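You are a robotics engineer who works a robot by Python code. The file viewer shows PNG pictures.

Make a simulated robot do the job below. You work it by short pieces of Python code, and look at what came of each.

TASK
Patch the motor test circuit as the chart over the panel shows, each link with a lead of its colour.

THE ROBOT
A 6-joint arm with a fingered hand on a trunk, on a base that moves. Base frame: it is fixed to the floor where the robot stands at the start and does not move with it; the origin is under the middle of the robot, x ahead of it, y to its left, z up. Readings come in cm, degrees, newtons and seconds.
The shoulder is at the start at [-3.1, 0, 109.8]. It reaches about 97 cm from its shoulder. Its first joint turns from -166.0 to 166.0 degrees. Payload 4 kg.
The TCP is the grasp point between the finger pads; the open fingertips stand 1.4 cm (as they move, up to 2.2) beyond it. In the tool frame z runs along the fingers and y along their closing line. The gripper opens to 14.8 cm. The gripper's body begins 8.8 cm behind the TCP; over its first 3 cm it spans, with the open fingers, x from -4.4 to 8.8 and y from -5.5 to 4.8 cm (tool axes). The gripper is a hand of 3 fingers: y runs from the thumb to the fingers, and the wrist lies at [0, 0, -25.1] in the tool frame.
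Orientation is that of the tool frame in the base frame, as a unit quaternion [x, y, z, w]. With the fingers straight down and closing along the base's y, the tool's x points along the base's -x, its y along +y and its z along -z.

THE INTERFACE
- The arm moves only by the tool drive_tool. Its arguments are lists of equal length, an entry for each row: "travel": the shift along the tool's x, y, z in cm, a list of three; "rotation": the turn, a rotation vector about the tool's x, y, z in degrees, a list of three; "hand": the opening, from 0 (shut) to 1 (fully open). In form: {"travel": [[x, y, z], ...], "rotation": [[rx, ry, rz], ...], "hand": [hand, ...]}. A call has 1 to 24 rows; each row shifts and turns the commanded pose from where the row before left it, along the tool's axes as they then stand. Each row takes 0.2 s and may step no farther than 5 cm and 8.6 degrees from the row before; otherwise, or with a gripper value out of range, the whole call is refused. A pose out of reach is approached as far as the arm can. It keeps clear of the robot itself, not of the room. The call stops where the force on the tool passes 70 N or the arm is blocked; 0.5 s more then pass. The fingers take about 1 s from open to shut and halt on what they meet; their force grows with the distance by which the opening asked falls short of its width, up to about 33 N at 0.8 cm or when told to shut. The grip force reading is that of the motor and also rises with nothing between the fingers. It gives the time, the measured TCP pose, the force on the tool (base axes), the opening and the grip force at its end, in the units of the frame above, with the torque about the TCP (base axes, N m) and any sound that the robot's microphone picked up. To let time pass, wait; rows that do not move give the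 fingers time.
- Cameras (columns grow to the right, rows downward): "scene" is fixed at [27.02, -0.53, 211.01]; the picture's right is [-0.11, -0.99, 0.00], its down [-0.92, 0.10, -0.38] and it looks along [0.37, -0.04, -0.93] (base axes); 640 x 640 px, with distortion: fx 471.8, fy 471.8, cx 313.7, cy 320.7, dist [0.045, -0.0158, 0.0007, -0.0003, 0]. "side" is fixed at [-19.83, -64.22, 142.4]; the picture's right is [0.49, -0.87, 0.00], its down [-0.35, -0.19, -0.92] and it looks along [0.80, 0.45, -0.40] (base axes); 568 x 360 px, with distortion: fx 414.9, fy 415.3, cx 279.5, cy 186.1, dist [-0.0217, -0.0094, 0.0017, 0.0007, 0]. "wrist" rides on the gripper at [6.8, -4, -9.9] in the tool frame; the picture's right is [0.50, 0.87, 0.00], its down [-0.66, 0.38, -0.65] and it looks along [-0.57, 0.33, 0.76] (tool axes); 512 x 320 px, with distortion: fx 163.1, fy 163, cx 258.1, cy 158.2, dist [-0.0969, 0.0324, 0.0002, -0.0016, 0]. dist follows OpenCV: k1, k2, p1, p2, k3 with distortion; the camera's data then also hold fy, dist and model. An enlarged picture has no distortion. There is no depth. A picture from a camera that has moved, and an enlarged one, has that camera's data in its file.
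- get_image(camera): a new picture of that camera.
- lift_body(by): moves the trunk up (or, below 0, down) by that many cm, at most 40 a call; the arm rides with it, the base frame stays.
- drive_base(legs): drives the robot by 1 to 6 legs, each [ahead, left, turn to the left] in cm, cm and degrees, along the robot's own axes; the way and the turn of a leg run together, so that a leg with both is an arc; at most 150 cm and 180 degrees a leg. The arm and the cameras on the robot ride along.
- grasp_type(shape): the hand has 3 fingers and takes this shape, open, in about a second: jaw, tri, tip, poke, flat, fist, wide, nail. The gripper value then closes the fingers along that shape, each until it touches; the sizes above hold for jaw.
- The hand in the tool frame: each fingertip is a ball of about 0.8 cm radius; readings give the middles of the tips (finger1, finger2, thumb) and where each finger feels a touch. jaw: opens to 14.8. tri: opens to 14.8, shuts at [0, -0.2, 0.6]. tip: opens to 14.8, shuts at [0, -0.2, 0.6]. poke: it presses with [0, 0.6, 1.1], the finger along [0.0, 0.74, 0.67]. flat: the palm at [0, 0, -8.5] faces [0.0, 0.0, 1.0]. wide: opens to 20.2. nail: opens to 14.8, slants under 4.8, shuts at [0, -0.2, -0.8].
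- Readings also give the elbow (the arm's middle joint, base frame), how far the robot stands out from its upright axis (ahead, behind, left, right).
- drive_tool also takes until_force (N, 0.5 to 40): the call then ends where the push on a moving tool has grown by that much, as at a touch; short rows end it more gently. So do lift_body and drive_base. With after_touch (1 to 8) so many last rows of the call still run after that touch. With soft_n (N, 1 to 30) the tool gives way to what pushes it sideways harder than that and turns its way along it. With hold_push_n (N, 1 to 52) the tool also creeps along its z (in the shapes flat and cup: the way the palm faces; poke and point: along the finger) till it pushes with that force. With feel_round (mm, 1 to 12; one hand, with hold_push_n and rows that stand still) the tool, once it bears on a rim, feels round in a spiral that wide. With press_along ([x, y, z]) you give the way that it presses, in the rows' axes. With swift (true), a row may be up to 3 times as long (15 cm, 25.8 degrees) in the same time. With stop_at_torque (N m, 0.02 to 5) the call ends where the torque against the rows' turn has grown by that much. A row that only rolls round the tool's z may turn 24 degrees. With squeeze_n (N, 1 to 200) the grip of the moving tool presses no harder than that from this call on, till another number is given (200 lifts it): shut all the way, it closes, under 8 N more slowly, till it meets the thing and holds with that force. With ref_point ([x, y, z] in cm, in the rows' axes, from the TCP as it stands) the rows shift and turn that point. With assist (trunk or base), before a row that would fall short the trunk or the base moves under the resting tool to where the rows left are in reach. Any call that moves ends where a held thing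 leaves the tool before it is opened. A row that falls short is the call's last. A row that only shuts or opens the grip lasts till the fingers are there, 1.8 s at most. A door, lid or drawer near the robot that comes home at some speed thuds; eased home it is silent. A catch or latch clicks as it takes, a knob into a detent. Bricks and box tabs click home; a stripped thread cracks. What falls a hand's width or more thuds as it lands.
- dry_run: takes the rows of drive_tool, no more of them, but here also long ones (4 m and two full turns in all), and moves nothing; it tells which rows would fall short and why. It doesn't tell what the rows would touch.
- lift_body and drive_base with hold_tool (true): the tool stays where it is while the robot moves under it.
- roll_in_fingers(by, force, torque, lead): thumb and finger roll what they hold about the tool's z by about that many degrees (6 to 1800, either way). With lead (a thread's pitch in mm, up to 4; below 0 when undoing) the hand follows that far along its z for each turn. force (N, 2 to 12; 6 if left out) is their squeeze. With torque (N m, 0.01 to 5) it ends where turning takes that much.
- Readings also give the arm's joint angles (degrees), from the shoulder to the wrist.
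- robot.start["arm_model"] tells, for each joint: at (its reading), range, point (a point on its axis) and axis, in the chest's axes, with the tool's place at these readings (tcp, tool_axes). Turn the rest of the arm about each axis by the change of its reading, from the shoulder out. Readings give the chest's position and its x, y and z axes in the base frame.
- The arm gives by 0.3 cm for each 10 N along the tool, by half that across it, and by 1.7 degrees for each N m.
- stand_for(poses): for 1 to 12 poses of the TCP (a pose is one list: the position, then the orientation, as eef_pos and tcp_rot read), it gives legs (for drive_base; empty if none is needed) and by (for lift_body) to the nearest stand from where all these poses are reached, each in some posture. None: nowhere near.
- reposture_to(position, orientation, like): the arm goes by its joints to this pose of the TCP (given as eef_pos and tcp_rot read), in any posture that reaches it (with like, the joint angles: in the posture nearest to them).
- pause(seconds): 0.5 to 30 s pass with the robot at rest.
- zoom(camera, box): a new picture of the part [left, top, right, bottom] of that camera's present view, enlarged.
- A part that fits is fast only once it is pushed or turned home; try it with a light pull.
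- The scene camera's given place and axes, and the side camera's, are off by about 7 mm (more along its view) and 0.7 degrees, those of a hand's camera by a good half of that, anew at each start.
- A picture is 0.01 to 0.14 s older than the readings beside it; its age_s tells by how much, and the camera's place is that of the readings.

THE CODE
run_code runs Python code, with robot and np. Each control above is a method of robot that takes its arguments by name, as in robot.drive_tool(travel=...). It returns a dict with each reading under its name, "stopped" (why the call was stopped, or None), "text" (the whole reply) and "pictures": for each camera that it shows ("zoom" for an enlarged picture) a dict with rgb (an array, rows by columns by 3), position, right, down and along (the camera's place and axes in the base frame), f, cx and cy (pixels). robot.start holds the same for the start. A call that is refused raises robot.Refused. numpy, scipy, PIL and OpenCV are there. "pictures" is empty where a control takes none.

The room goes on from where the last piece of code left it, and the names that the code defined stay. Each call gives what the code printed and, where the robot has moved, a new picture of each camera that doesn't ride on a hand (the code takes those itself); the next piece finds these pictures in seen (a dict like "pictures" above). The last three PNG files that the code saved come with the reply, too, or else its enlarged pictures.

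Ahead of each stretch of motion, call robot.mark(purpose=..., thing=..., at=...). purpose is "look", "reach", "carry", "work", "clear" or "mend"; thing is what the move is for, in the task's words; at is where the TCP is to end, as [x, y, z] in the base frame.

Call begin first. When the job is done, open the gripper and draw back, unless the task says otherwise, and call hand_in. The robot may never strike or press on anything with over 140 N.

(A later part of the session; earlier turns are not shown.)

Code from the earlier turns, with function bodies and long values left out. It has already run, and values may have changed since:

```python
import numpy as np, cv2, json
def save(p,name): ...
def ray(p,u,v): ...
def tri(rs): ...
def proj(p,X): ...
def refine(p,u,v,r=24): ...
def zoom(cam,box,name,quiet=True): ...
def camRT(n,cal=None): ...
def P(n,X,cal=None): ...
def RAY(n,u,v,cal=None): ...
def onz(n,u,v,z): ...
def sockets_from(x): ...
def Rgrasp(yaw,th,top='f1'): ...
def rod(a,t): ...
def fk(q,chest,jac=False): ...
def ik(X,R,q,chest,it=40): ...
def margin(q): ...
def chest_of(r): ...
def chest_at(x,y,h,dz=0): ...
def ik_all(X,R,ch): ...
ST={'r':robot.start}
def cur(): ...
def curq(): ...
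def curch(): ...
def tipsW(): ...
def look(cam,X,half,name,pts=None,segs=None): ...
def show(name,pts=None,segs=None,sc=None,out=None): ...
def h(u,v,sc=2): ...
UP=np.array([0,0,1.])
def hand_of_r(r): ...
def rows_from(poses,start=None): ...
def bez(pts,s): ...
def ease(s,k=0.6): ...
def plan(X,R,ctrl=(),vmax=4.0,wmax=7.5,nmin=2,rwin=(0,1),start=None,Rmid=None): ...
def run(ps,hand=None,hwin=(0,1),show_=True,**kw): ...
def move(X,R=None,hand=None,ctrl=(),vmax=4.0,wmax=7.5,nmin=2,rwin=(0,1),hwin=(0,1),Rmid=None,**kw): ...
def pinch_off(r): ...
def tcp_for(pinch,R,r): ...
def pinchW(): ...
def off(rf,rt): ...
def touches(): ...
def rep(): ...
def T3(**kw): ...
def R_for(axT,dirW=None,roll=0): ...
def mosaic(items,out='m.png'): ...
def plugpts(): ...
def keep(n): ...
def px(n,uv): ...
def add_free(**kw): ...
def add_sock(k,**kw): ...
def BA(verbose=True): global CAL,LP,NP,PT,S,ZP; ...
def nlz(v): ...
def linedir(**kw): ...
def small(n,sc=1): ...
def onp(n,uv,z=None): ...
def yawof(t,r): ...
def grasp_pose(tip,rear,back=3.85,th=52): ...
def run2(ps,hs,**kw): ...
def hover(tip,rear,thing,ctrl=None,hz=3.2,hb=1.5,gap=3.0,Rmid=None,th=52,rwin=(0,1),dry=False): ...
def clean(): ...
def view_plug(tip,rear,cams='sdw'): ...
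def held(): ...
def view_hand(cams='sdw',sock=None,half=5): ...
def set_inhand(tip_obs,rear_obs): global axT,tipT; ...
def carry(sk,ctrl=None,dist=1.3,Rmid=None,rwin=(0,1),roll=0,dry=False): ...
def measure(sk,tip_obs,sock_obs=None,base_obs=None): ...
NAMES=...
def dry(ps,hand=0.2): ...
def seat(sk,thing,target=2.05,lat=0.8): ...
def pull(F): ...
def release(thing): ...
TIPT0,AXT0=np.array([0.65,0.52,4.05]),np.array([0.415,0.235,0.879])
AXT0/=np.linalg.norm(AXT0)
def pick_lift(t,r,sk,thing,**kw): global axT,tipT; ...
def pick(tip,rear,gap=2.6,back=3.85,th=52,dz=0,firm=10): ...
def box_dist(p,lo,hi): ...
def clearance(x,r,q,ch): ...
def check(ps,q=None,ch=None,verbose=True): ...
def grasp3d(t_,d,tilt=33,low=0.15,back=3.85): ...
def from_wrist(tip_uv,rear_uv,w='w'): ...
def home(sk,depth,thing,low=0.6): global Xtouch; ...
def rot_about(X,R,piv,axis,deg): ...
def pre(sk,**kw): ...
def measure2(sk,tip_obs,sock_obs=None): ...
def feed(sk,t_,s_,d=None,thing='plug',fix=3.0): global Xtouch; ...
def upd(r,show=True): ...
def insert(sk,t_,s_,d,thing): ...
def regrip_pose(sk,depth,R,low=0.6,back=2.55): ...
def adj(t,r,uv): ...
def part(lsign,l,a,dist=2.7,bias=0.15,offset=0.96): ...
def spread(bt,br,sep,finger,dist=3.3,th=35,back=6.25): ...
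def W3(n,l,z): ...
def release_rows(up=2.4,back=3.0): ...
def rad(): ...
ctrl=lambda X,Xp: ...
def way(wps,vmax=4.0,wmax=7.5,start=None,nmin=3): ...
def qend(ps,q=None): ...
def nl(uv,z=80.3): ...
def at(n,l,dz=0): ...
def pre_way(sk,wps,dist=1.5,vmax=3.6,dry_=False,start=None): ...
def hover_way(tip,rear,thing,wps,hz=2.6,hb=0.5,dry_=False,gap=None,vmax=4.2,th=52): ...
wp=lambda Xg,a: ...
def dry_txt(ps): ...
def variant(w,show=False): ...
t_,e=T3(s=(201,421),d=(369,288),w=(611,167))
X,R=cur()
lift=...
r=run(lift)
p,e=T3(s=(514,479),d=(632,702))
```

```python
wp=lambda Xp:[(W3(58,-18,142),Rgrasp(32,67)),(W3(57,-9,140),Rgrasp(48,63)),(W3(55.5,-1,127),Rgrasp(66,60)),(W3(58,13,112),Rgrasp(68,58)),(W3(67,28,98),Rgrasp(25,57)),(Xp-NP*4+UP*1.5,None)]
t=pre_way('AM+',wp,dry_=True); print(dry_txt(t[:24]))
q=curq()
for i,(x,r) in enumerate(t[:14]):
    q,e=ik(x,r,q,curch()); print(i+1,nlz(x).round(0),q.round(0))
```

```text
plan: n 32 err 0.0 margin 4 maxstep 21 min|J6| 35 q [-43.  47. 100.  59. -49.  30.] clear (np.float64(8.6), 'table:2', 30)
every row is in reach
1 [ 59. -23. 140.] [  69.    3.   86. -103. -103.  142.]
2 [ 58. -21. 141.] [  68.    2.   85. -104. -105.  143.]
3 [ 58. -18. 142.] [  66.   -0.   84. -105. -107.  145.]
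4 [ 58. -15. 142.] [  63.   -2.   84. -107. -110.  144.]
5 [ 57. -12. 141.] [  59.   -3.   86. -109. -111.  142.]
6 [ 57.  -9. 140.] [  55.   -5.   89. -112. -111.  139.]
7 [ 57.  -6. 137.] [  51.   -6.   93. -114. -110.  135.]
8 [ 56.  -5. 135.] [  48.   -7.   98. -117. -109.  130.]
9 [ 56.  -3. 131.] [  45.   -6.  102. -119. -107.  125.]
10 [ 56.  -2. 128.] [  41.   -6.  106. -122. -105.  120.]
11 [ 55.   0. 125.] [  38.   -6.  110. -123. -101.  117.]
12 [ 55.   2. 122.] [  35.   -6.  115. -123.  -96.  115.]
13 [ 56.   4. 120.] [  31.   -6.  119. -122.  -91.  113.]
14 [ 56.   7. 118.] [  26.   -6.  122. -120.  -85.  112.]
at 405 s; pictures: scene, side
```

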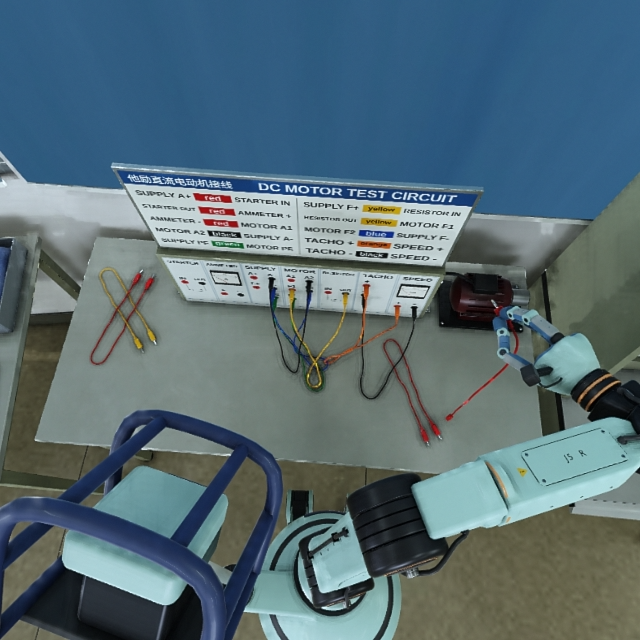

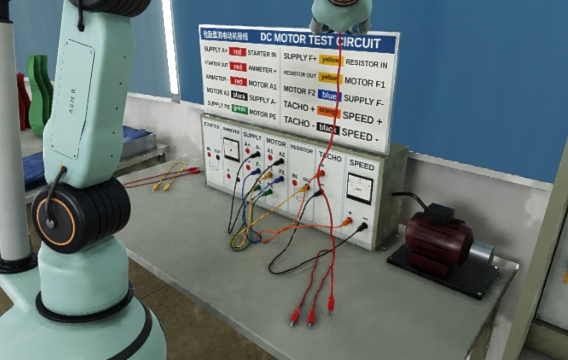

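```python
wp=lambda Xp:[(W3(58,-18,142.3),Rgrasp(32,67)),(W3(57,-8.5,140.5),Rgrasp(49,63)),(W3(55.5,-1,127),Rgrasp(66,60)),(W3(58,13,112),Rgrasp(68,58)),(W3(67,28,98),Rgrasp(25,57)),(Xp-NP*4+UP*1.5,None)]
t=pre_way('AM+',wp,dry_=True,vmax=3.2); s=dry_txt(t[:24]); print(s)
if s.startswith('every'):
    pre_way('AM+',wp,vmax=3.2); clean(); view_hand('sw',sock='AM+')
```

```text
plan: n 35 err 0.0 margin 3 maxstep 19 min|J6| 35 q [-43.  47. 100.  59. -49.  30.] clear (np.float64(8.6), 'table:2', 33)
every row is in reach
plan: n 35 err 0.0 margin 3 maxstep 19 min|J6| 35 q [-43.  47. 100.  59. -49.  30.] clear (np.float64(8.6), 'table:2', 33)
t 413.2 pos [83.76, 19.55, 88.26] F [0.0, 0.0, 0.0] gap 1.08 grip 12.0  
gap 1.08 grip 12.0
at 413 s; pictures: scene, side, s.png, w.png
```

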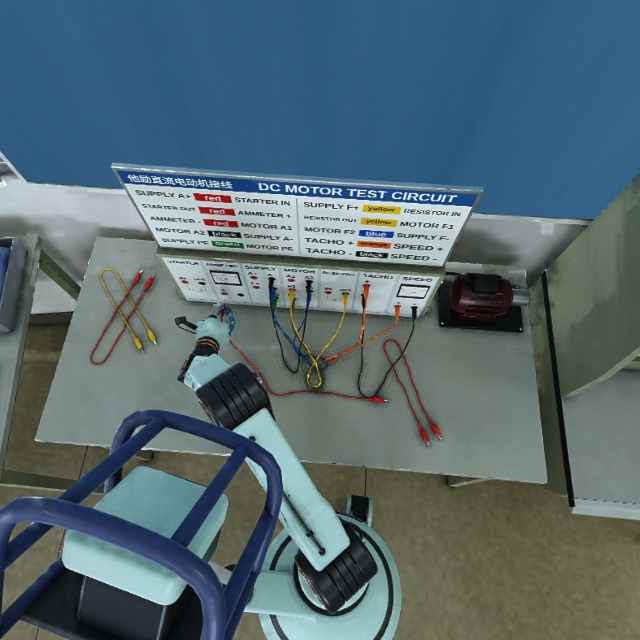

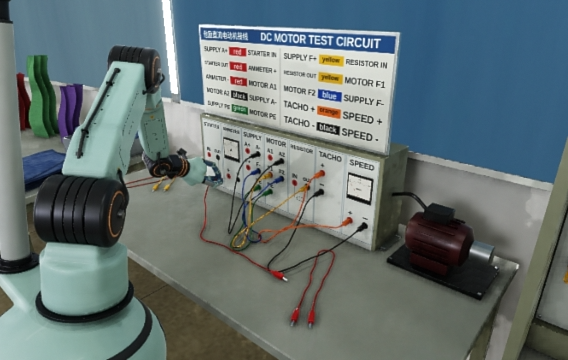

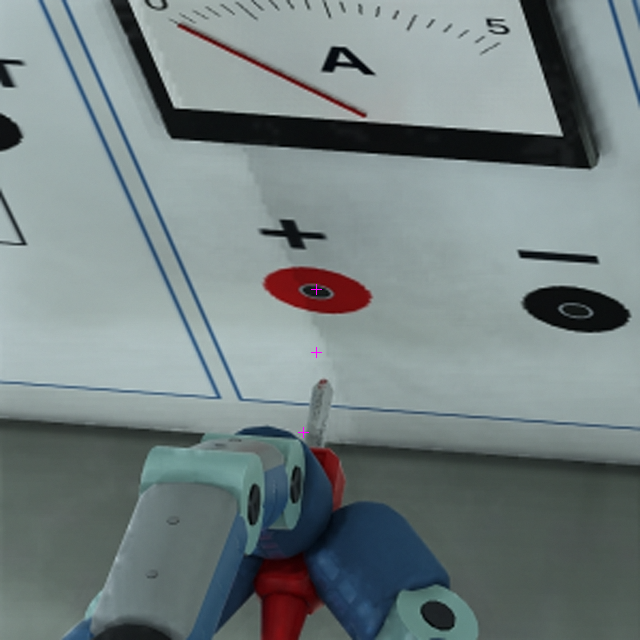

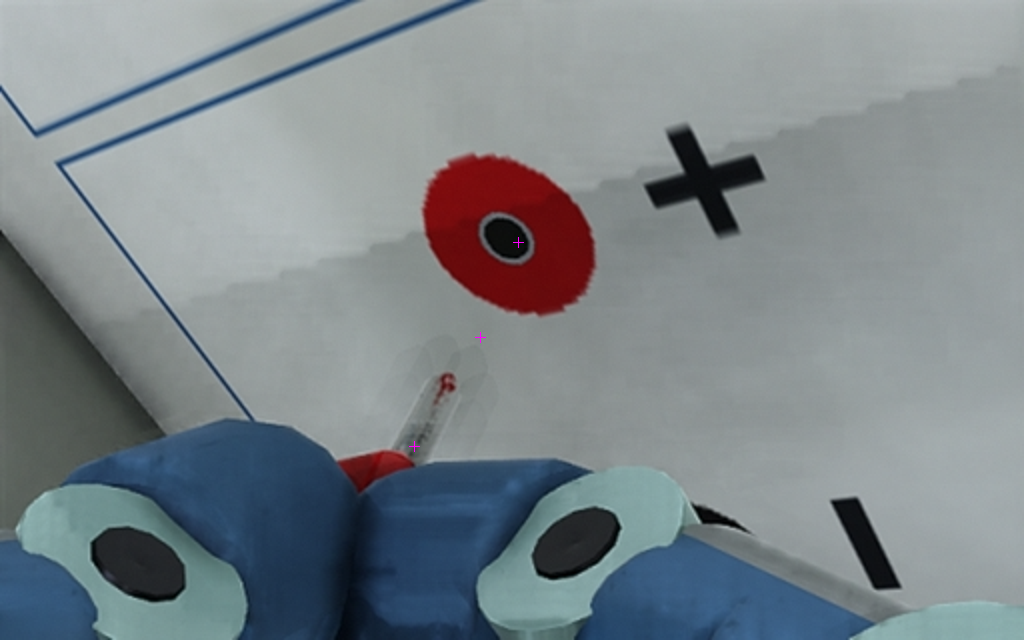

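```python
m=measure2('AM+',dict(s=(324,379),w=(450,374)),dict(s=(317,291),w=(507,238)))
ok=insert('AM+',*m,'red plug'); print(ok)
if ok: release('red plug in AMMETER +')
clean(); look('scene',W3(56,-8,80.5),9,'s'); look('side',W3(56,-8,80.5),10,'d'); look('wrist',S['AM+']-NP*2,7,'w')
```

```text
tip-sock [-1.69 -0.37 -0.12] res [0.02 0.02] [0.02 0.02] dev [ 0.05  0.04 -0.16] behind 3.59 dir(l,z) [-3.1 -8.7]
feed: depth [0.92 0.16 0.12] F [-3.9 -0.7  2. ] stop True gap 1.09 tips [[-2.52, 0.27, 1.0], [-2.59, -0.87, 0.22], [-2.73, 1.26, 0.3]]
regrip shift [-0.73 -0.27 -0.71]
t 417.9 pos [85.39, 19.11, 87.14] F [0.2, 0.3, 0.1] gap 2.49 grip 0.1  
t 419.4 pos [85.58, 19.16, 87.16] F [3.4, 1.6, 1.9] gap 1.1 grip 24.7  
tips [[-2.54, -0.2, 0.89], [-3.07, -1.19, -0.41], [-3.12, 1.0, -0.6]]
t 421.0 pos [86.34, 19.11, 87.39] F [-10.7, 3.5, 2.3] gap 1.18 grip 24.6 ['heard: snap'] 
depth [1.59 0.1  0.08] F [-11.2   1.4   2.3]
t 422.9 pos [86.19, 19.04, 87.31] F [2.4, 1.6, 2.3] gap 1.1 grip 23.8  
pull depth [1.46 0.   0.  ] F [2.  2.  2.3]
True
t 425.4 pos [83.21, 19.7, 89.65] F [-0.1, 0.3, 0.0] gap 2.74 grip 0.1
at 425 s; pictures: scene, side, s.png, d.png, w.png
```

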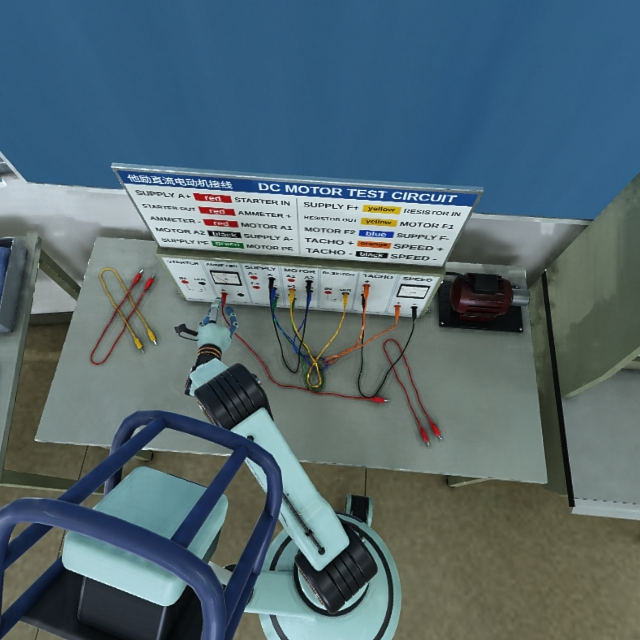

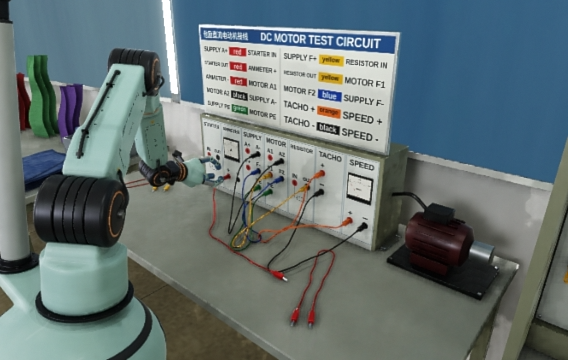

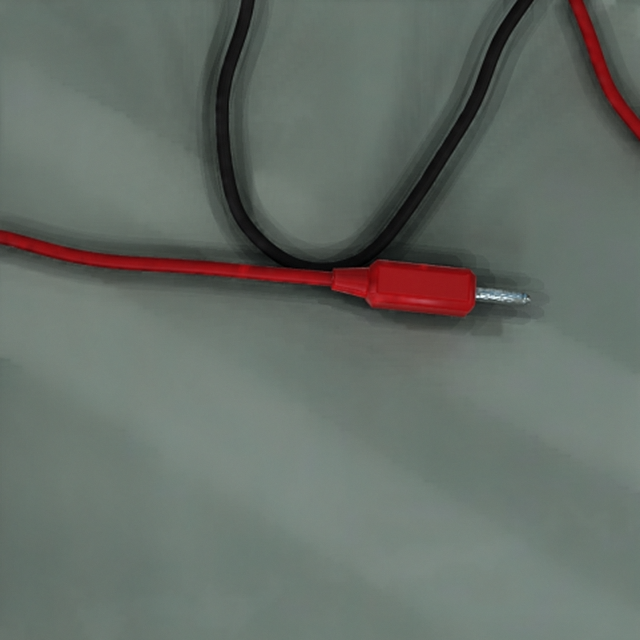

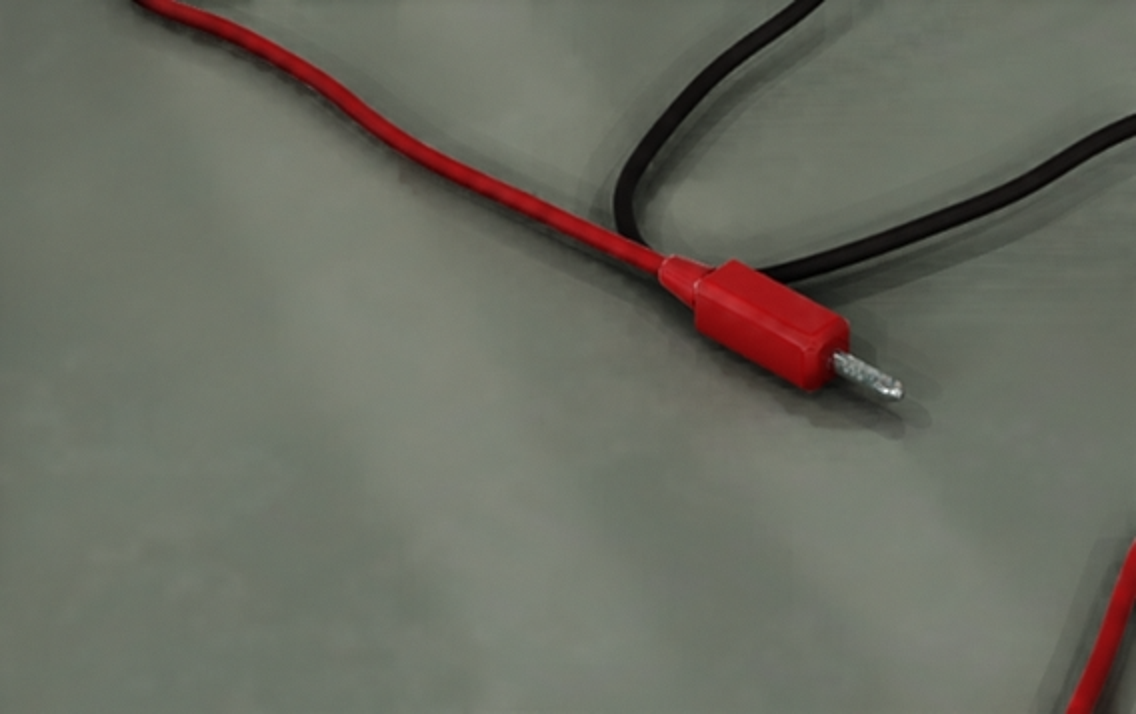

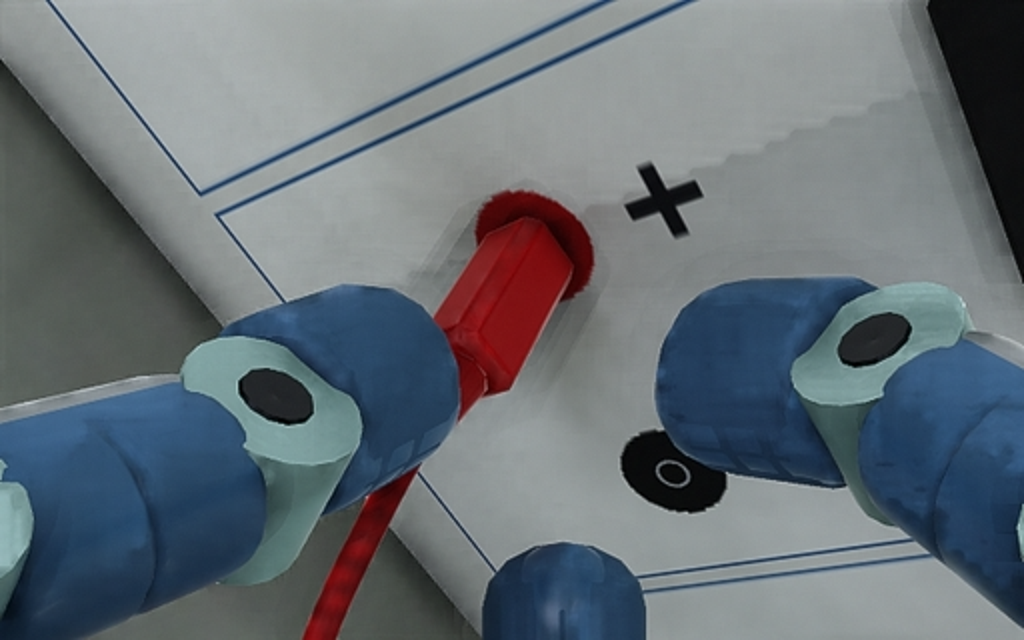

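```python
r2a_t,e=T3(s=(530,298),d=(901,394)); r2a_r,e2=T3(s=(332,279),d=(662,270)); print(nlz(r2a_t).round(2),nlz(r2a_r).round(2),np.round(e,2),np.round(e2,2),np.linalg.norm(r2a_t-r2a_r),yawof(r2a_t,r2a_r))
print('black',[nlz(onp('s',p,z)).round(1) for p,z in [((260,245),80.4),((320,268),80.3),((380,243),80.8),((420,190),81.4),((460,130),82)]])
r2a_t[2]=ZP; r2a_r[2]=ZP
Xg,Rg,a=grasp_pose(r2a_t,r2a_r,back=2.3,th=45); lf=np.cross(UP,a)
ps=way([(W3(72,33,95),Rgrasp(-20,58)),(W3(63,16,98),Rgrasp(-58,52)),(Xg+UP*7-a*3,Rgrasp(yawof(r2a_t,r2a_r)+6,46)),(Xg+UP*2.4,Rg)],vmax=4.2,wmax=7.8)
ok=check(ps); print(dry_txt(ps[:24]))
```

```text
[ 57.56 -13.57  80.73] [57.61 -7.97 80.73] [0.04 0.04] [0.09 0.09] 5.603508426578793 -101.73051448366769
black [array([58.6, -6. , 80.4]), array([58.1, -7.7, 80.3]), array([58.8, -9.3, 80.8]), array([ 60.3, -10.3,  81.4]), array([ 61.9, -11.4,  82. ])]
plan: n 19 err 0.0 margin 17 maxstep 12 min|J6| 49 q [ -9.  34. 125. 110. -49.  44.] clear (np.float64(7.1), 'table:2', 18)
every row is in reach
at 425 s; pictures: scene, side
```

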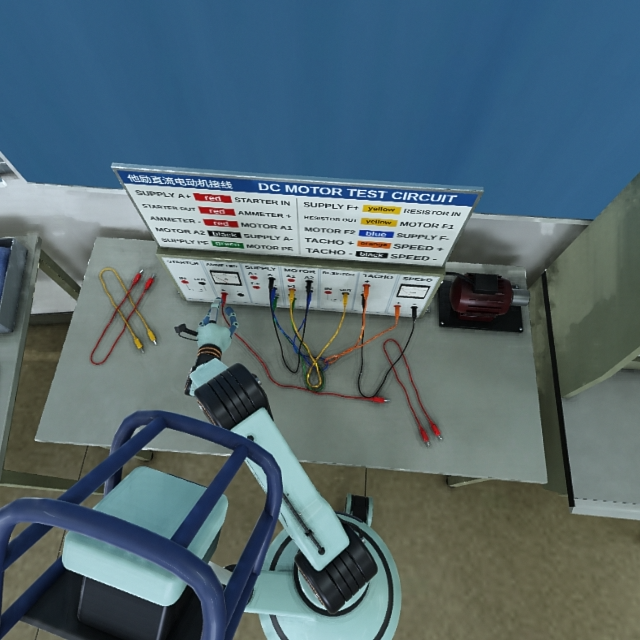

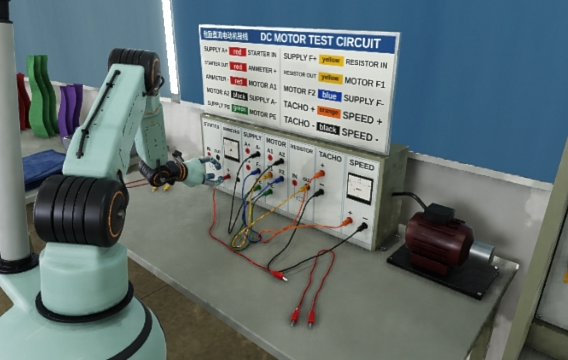

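```python
robot.mark(purpose='reach',thing='second red plug',at=(Xg-lf*3.8-a*1.6).tolist())
r=run(ps); print(rad())
if not r['stopped'] and min(rad())>1.95:
    ps=[(Xg+UP*z-lf*s-a*b,Rg) for z,s,b in [(1.8,0.1,0),(1.25,0.3,0),(0.9,0.6,0.05),(0.8,1.2,0.3),(0.75,2.0,0.9),(0.75,2.8,1.5),(0.75,3.6,1.9),(0.75,4.2,2.0),(0.75,4.3,2.0)]]
    run(ps); rep()
clean(); c=W3(54.5,-10,80.7); look('scene',c,8,'s'); look('side',c,9,'d'); look('wrist',c,7,'w')
```

```text
t 429.6 pos [54.2, -22.63, 84.03] F [0.1, -0.1, -0.2] gap 2.75 grip 0.1  
[2.13, 2.15, 2.04]
t 431.6 pos [50.61, -19.42, 82.61] F [-0.1, 0.3, 0.5] gap 2.75 grip 0.0  
tipsW [[50.2, -21.3, 83.7], [48.84, -18.71, 81.45], [52.38, -19.4, 81.45]]
touchW [None, None, None]
at 432 s; pictures: scene, side, s.png, d.png, w.png
```

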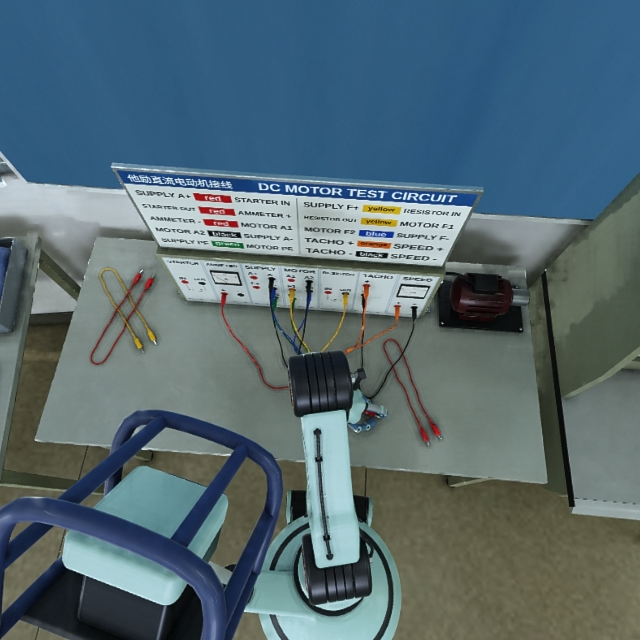

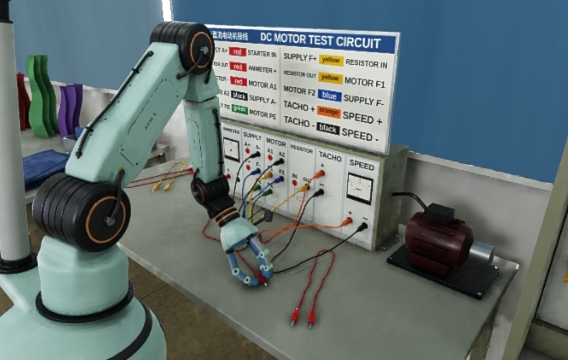

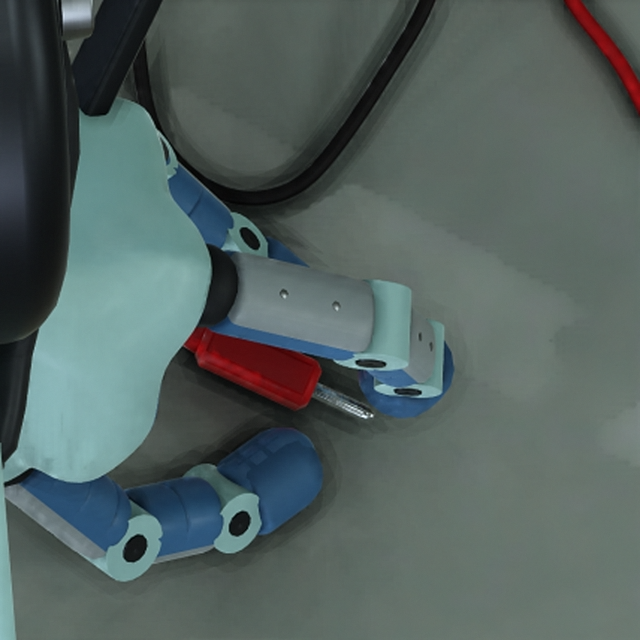

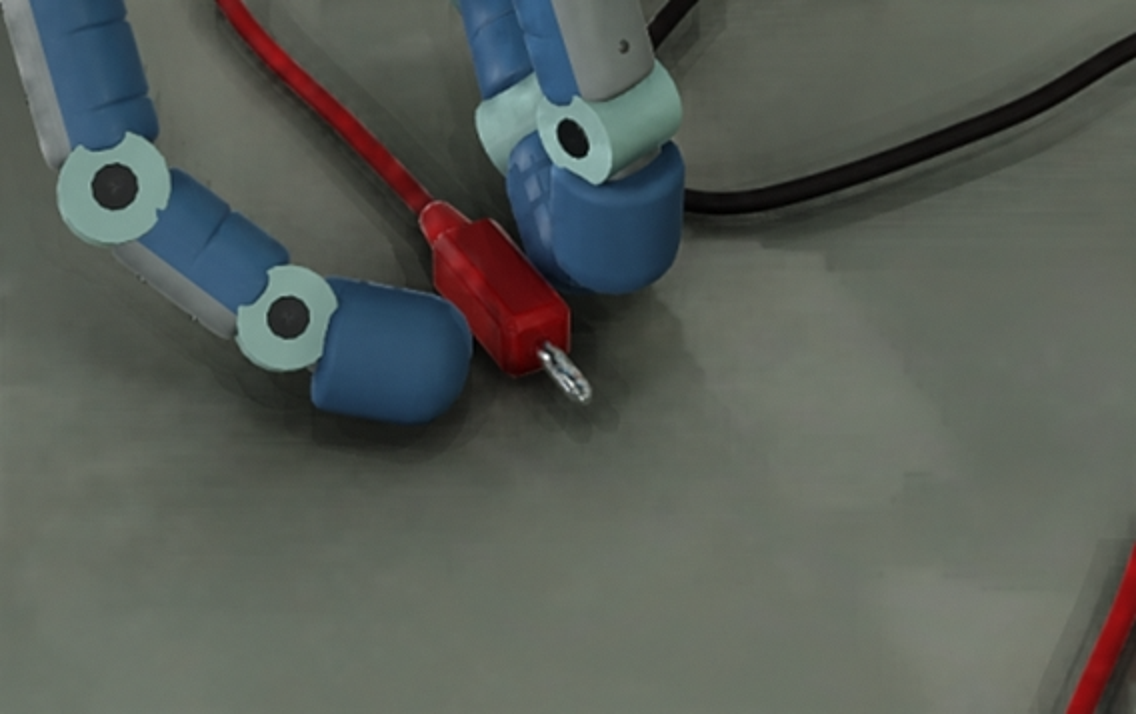

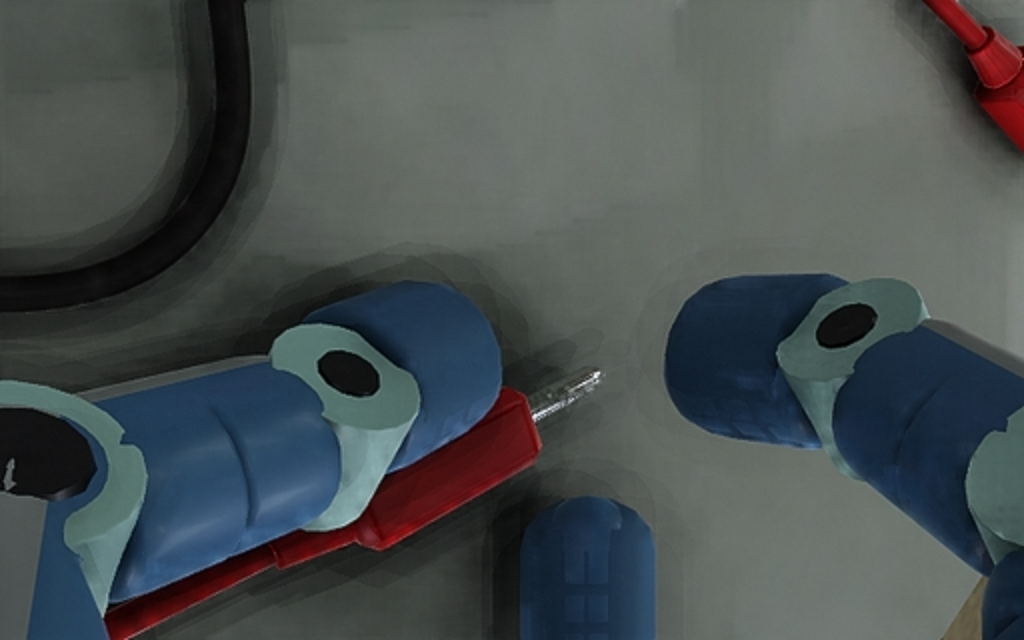

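```python
r2a_t,e=T3(s=(373,416),d=(586,398),w=(602,374)); r2a_r=(onp('d',(433,212))+onp('w',(273,555)))/2; print(nlz(r2a_t).round(2),np.round(e,2),nlz(r2a_r).round(2),np.linalg.norm(r2a_t-r2a_r),yawof(r2a_t,r2a_r))
r2a_t[2]=ZP
Xg,Rg,a=grasp_pose(r2a_t,r2a_r); lf=np.cross(UP,a); print('thumb j1',nlz(Xg+Rg@np.array([0,-4,-1.3])).round(1))
X,R=cur()
ps=plan(Xg+UP*1.0-lf*1.1,Rg,ctrl=[(X+Xg+UP)/2+lf*0.2],vmax=0.8,wmax=5,nmin=4); assert check(ps)
run(ps); rep(); clean(); view_plug(r2a_t,r2a_r,'sdw')
```

```text
[ 52.72 -11.03  80.67] [0.05 0.06 0.04] [54.69 -5.75 80.73] 5.636271302436483 -121.69325579616559
thumb j1 [58.1 -6.5 80.9]
plan: n 6 err 0.0 margin 18 maxstep 5 min|J6| 50 q [-15.  42. 117. 131. -62.  50.] clear (np.float64(4.7), 'table:2', 5)
t 433.3 pos [50.54, -17.23, 82.61] F [0.0, -0.2, 0.6] gap 2.75 grip 0.2  
tipsW [[49.6, -18.73, 83.94], [49.03, -16.09, 81.42], [52.13, -17.93, 81.41]]
touchW [None, None, None]
at 433 s; pictures: scene, side, s.png, d.png, w.png
```

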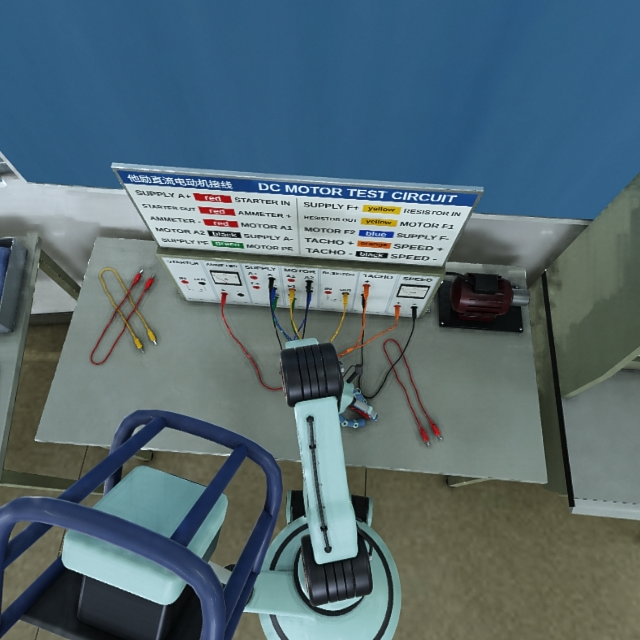

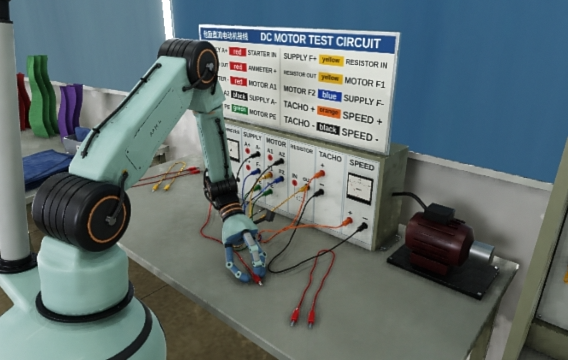

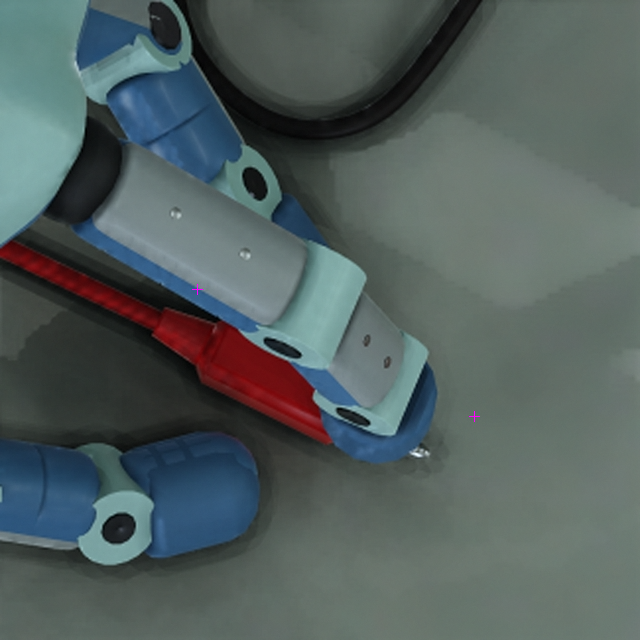

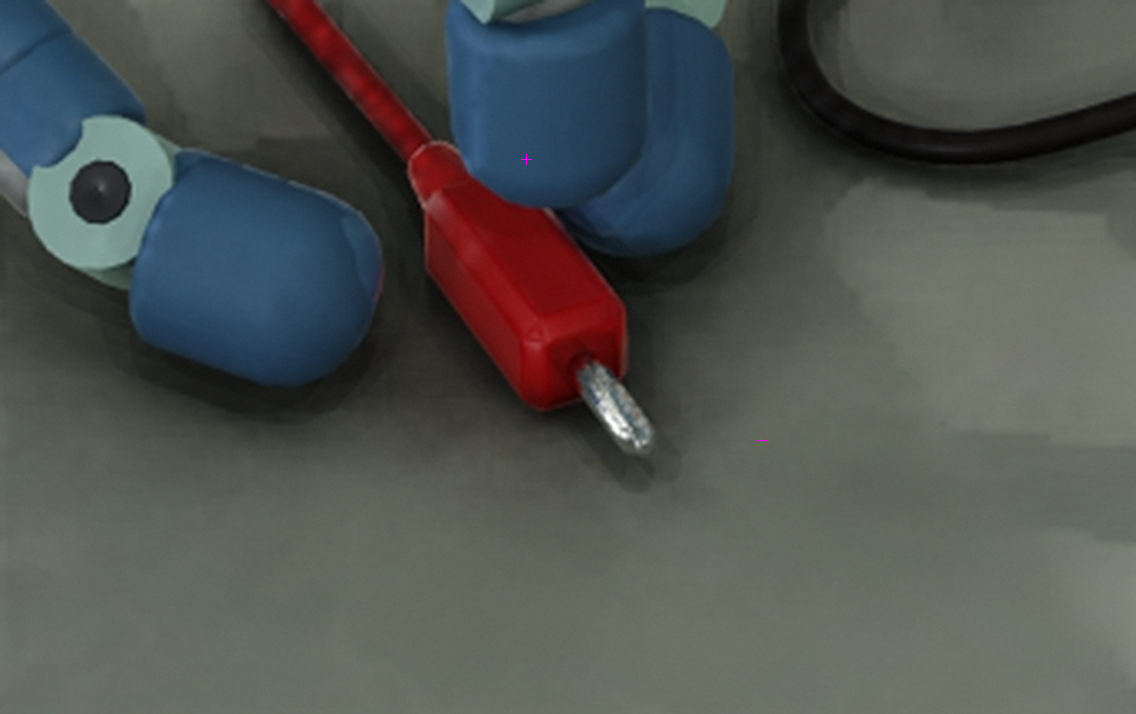

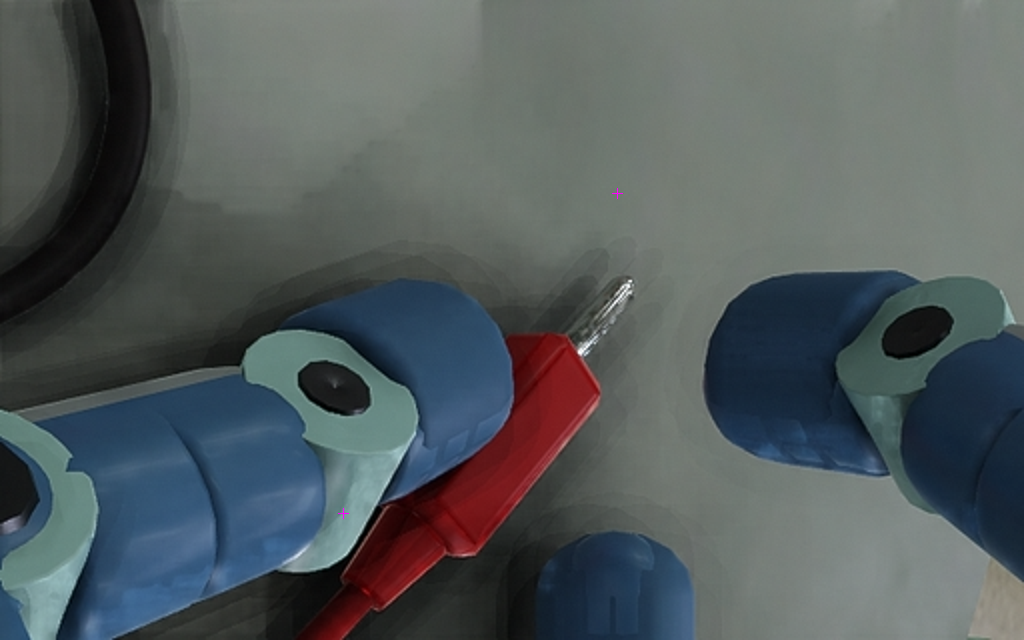

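```python
r2a_t,e=T3(s=(430,457),d=(641,444),w=(631,279)); r2a_r=(onp('s',(157,323))+onp('w',(358,595)))/2; print(nlz(r2a_t).round(2),np.round(e,2),nlz(r2a_r).round(2),np.linalg.norm(r2a_t-r2a_r),yawof(r2a_t,r2a_r))
r2a_t[2]=ZP
Xg,Rg,a=grasp_pose(r2a_t,r2a_r)
wp=lambda Xp:[(Xg+UP*4,Rg),(W3(57,6,96),Rgrasp(-88,54)),(W3(65,32,103),Rgrasp(-40,58)),(Xp-NP*6.5+UP*3+LP*1.0,Rgrasp(-14,57)),(Xp-NP*2.3+UP*0.5,None)]
tipT,axT=TIPT0.copy(),AXT0.copy()
t=pre_way('ST_OUT',wp,dry_=True,start=(Xg,Rg)); s=dry_txt(([(Xg,Rg)]+t[1::2])[:24]); print(s)
if s.startswith('every') and check(t) and pick_lift(r2a_t,r2a_r,'ST_OUT','second red plug',firm=17,gap=2.75):
    pre_way('ST_OUT',wp); clean(); view_hand('sw',sock='ST_OUT')
```

```text
[ 51.92 -10.18  80.69] [0.04 0.08 0.06] [54.07 -5.   80.73] 5.612382160820001 -123.79612878944256
plan: n 27 err 0.0 margin 24 maxstep 8 min|J6| 47 q [-48.  44.  93.  72. -47.  16.] clear (np.float64(4.4), 'table:2', 0)
every row is in reach
plan: n 27 err 0.0 margin 24 maxstep 8 min|J6| 47 q [-48.  44.  93.  72. -47.  16.] clear (np.float64(4.4), 'table:2', 0)
t 434.5 pos [51.15, -16.85, 82.13] F [0.5, 0.1, 0.3] gap 2.75 grip 0.1  
t 436.1 pos [51.18, -16.88, 81.85] F [1.7, -2.4, 7.2] gap 1.1 grip 2.8  
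tipsW [[50.75, -17.55, 81.95], [50.04, -16.24, 81.07], [52.18, -17.56, 80.97]]
touchW [[50.63, -17.58, 81.33], [50.61, -16.55, 80.94], [51.7, -17.6, 80.41]]
t 436.7 pos [51.16, -16.87, 81.85] F [-0.5, -1.3, 6.6] gap 0.98 grip 17.1  
tipsW [[50.73, -17.54, 81.95], [50.08, -16.32, 81.08], [52.07, -17.46, 81.16]]
touchW [[50.33, -17.83, 81.29], [50.63, -16.57, 81.19], [51.62, -17.21, 81.07]]
err [-0.08  0.05  0.17]
picked False
at 437 s; pictures: scene, side
```

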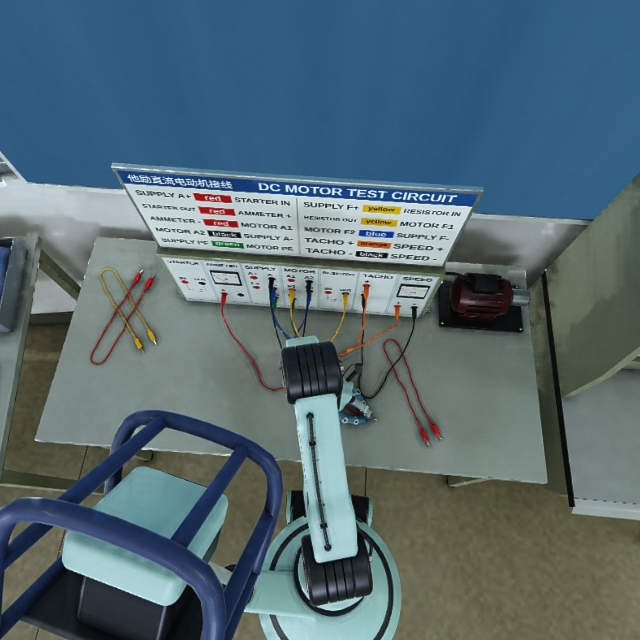

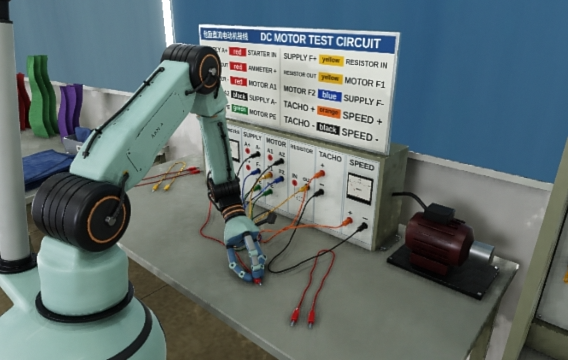

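```python
def pick_lift(t,r,sk,thing,**kw):
    global tipT,axT
    ok=pick(t,r,**kw); tw=tipsW(); rel=tw[1:,2]-tw[0,2]
    ok=bool(rel.max()<-0.69 and tw[1:,2].max()<81.3 and np.linalg.norm(tw[1]-tw[2])>1.9); print('picked',ok,rel.round(2)); tipT,axT=TIPT0.copy(),AXT0.copy()
    if ok: robot.mark(purpose='carry',thing=thing+' to '+NAMES[sk],at=(S[sk]-NP*2.2+UP).tolist())
    return ok
robot.mark(purpose='carry',thing='second red plug to STARTER OUT',at=(S['ST_OUT']-NP*2.2+UP).tolist())
pre_way('ST_OUT',wp); clean(); view_hand('sw',sock='ST_OUT')
```

```text
plan: n 27 err 0.0 margin 24 maxstep 8 min|J6| 47 q [-48.  44.  92.  72. -47.  16.] clear (np.float64(4.5), 'table:2', 0)
t 442.9 pos [84.79, 24.93, 94.18] F [-0.1, 0.6, -0.2] gap 1.09 grip 11.6  
gap 1.09 grip 11.6
at 443 s; pictures: scene, side, s.png, w.png
```

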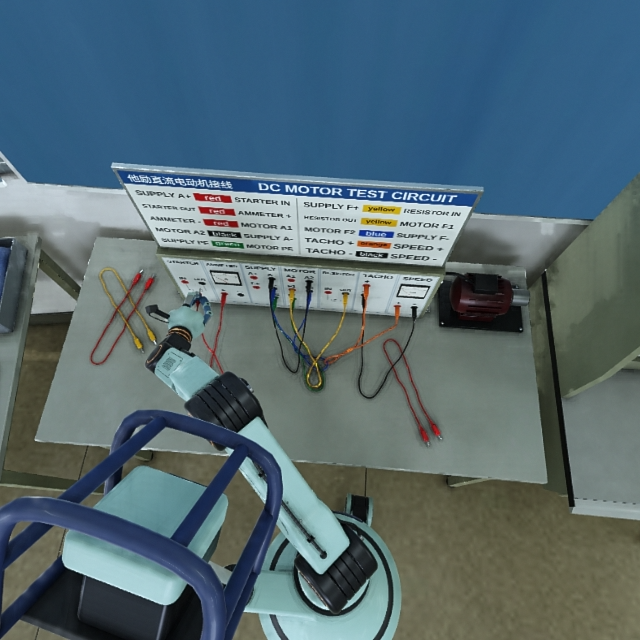

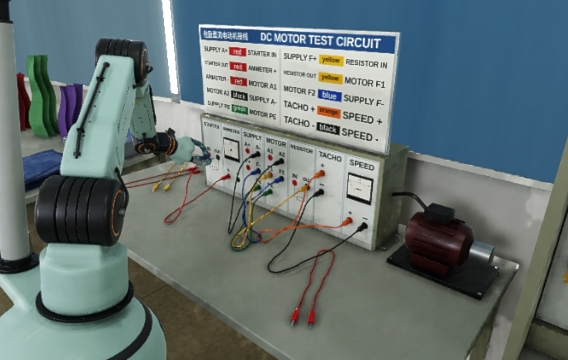

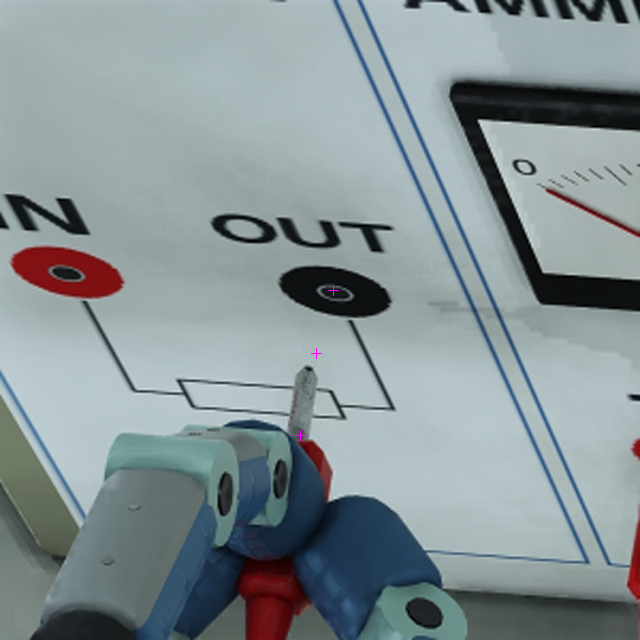

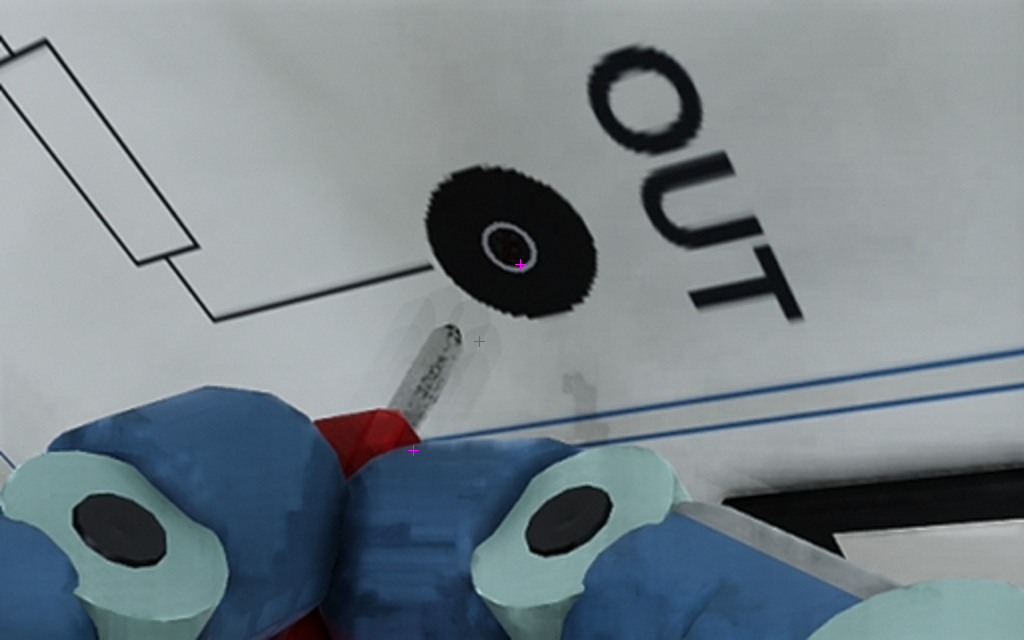

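```python
m=measure2('ST_OUT',dict(s=(309,366),w=(454,326)),dict(s=(335,293),w=(510,247)))
ok=insert('ST_OUT',*m,'red plug'); print(ok)
if ok: release('red plug in STARTER OUT')
clean(); look('scene',W3(49,-25,80.5),8,'s'); look('side',W3(49,-25,80.5),9,'d'); look('wrist',S['ST_OUT']-NP*2,7,'w')
```

```text
tip-sock [-1.51  0.17  0.13] res [0.08 0.08] [0.09 0.09] dev [ 0.13  0.08 -0.19] behind 3.74 dir(l,z) [ 1.6 -6.5]
feed: depth [ 0.54 -0.14 -0.1 ] F [-1.1  1.6  2.1] stop True gap 1.17 tips [[-3.0, -0.0, 0.77], [-3.11, -1.13, 0.03], [-3.19, 1.05, 0.0]]
False
at 445 s; pictures: scene, side, s.png, d.png, w.png
```

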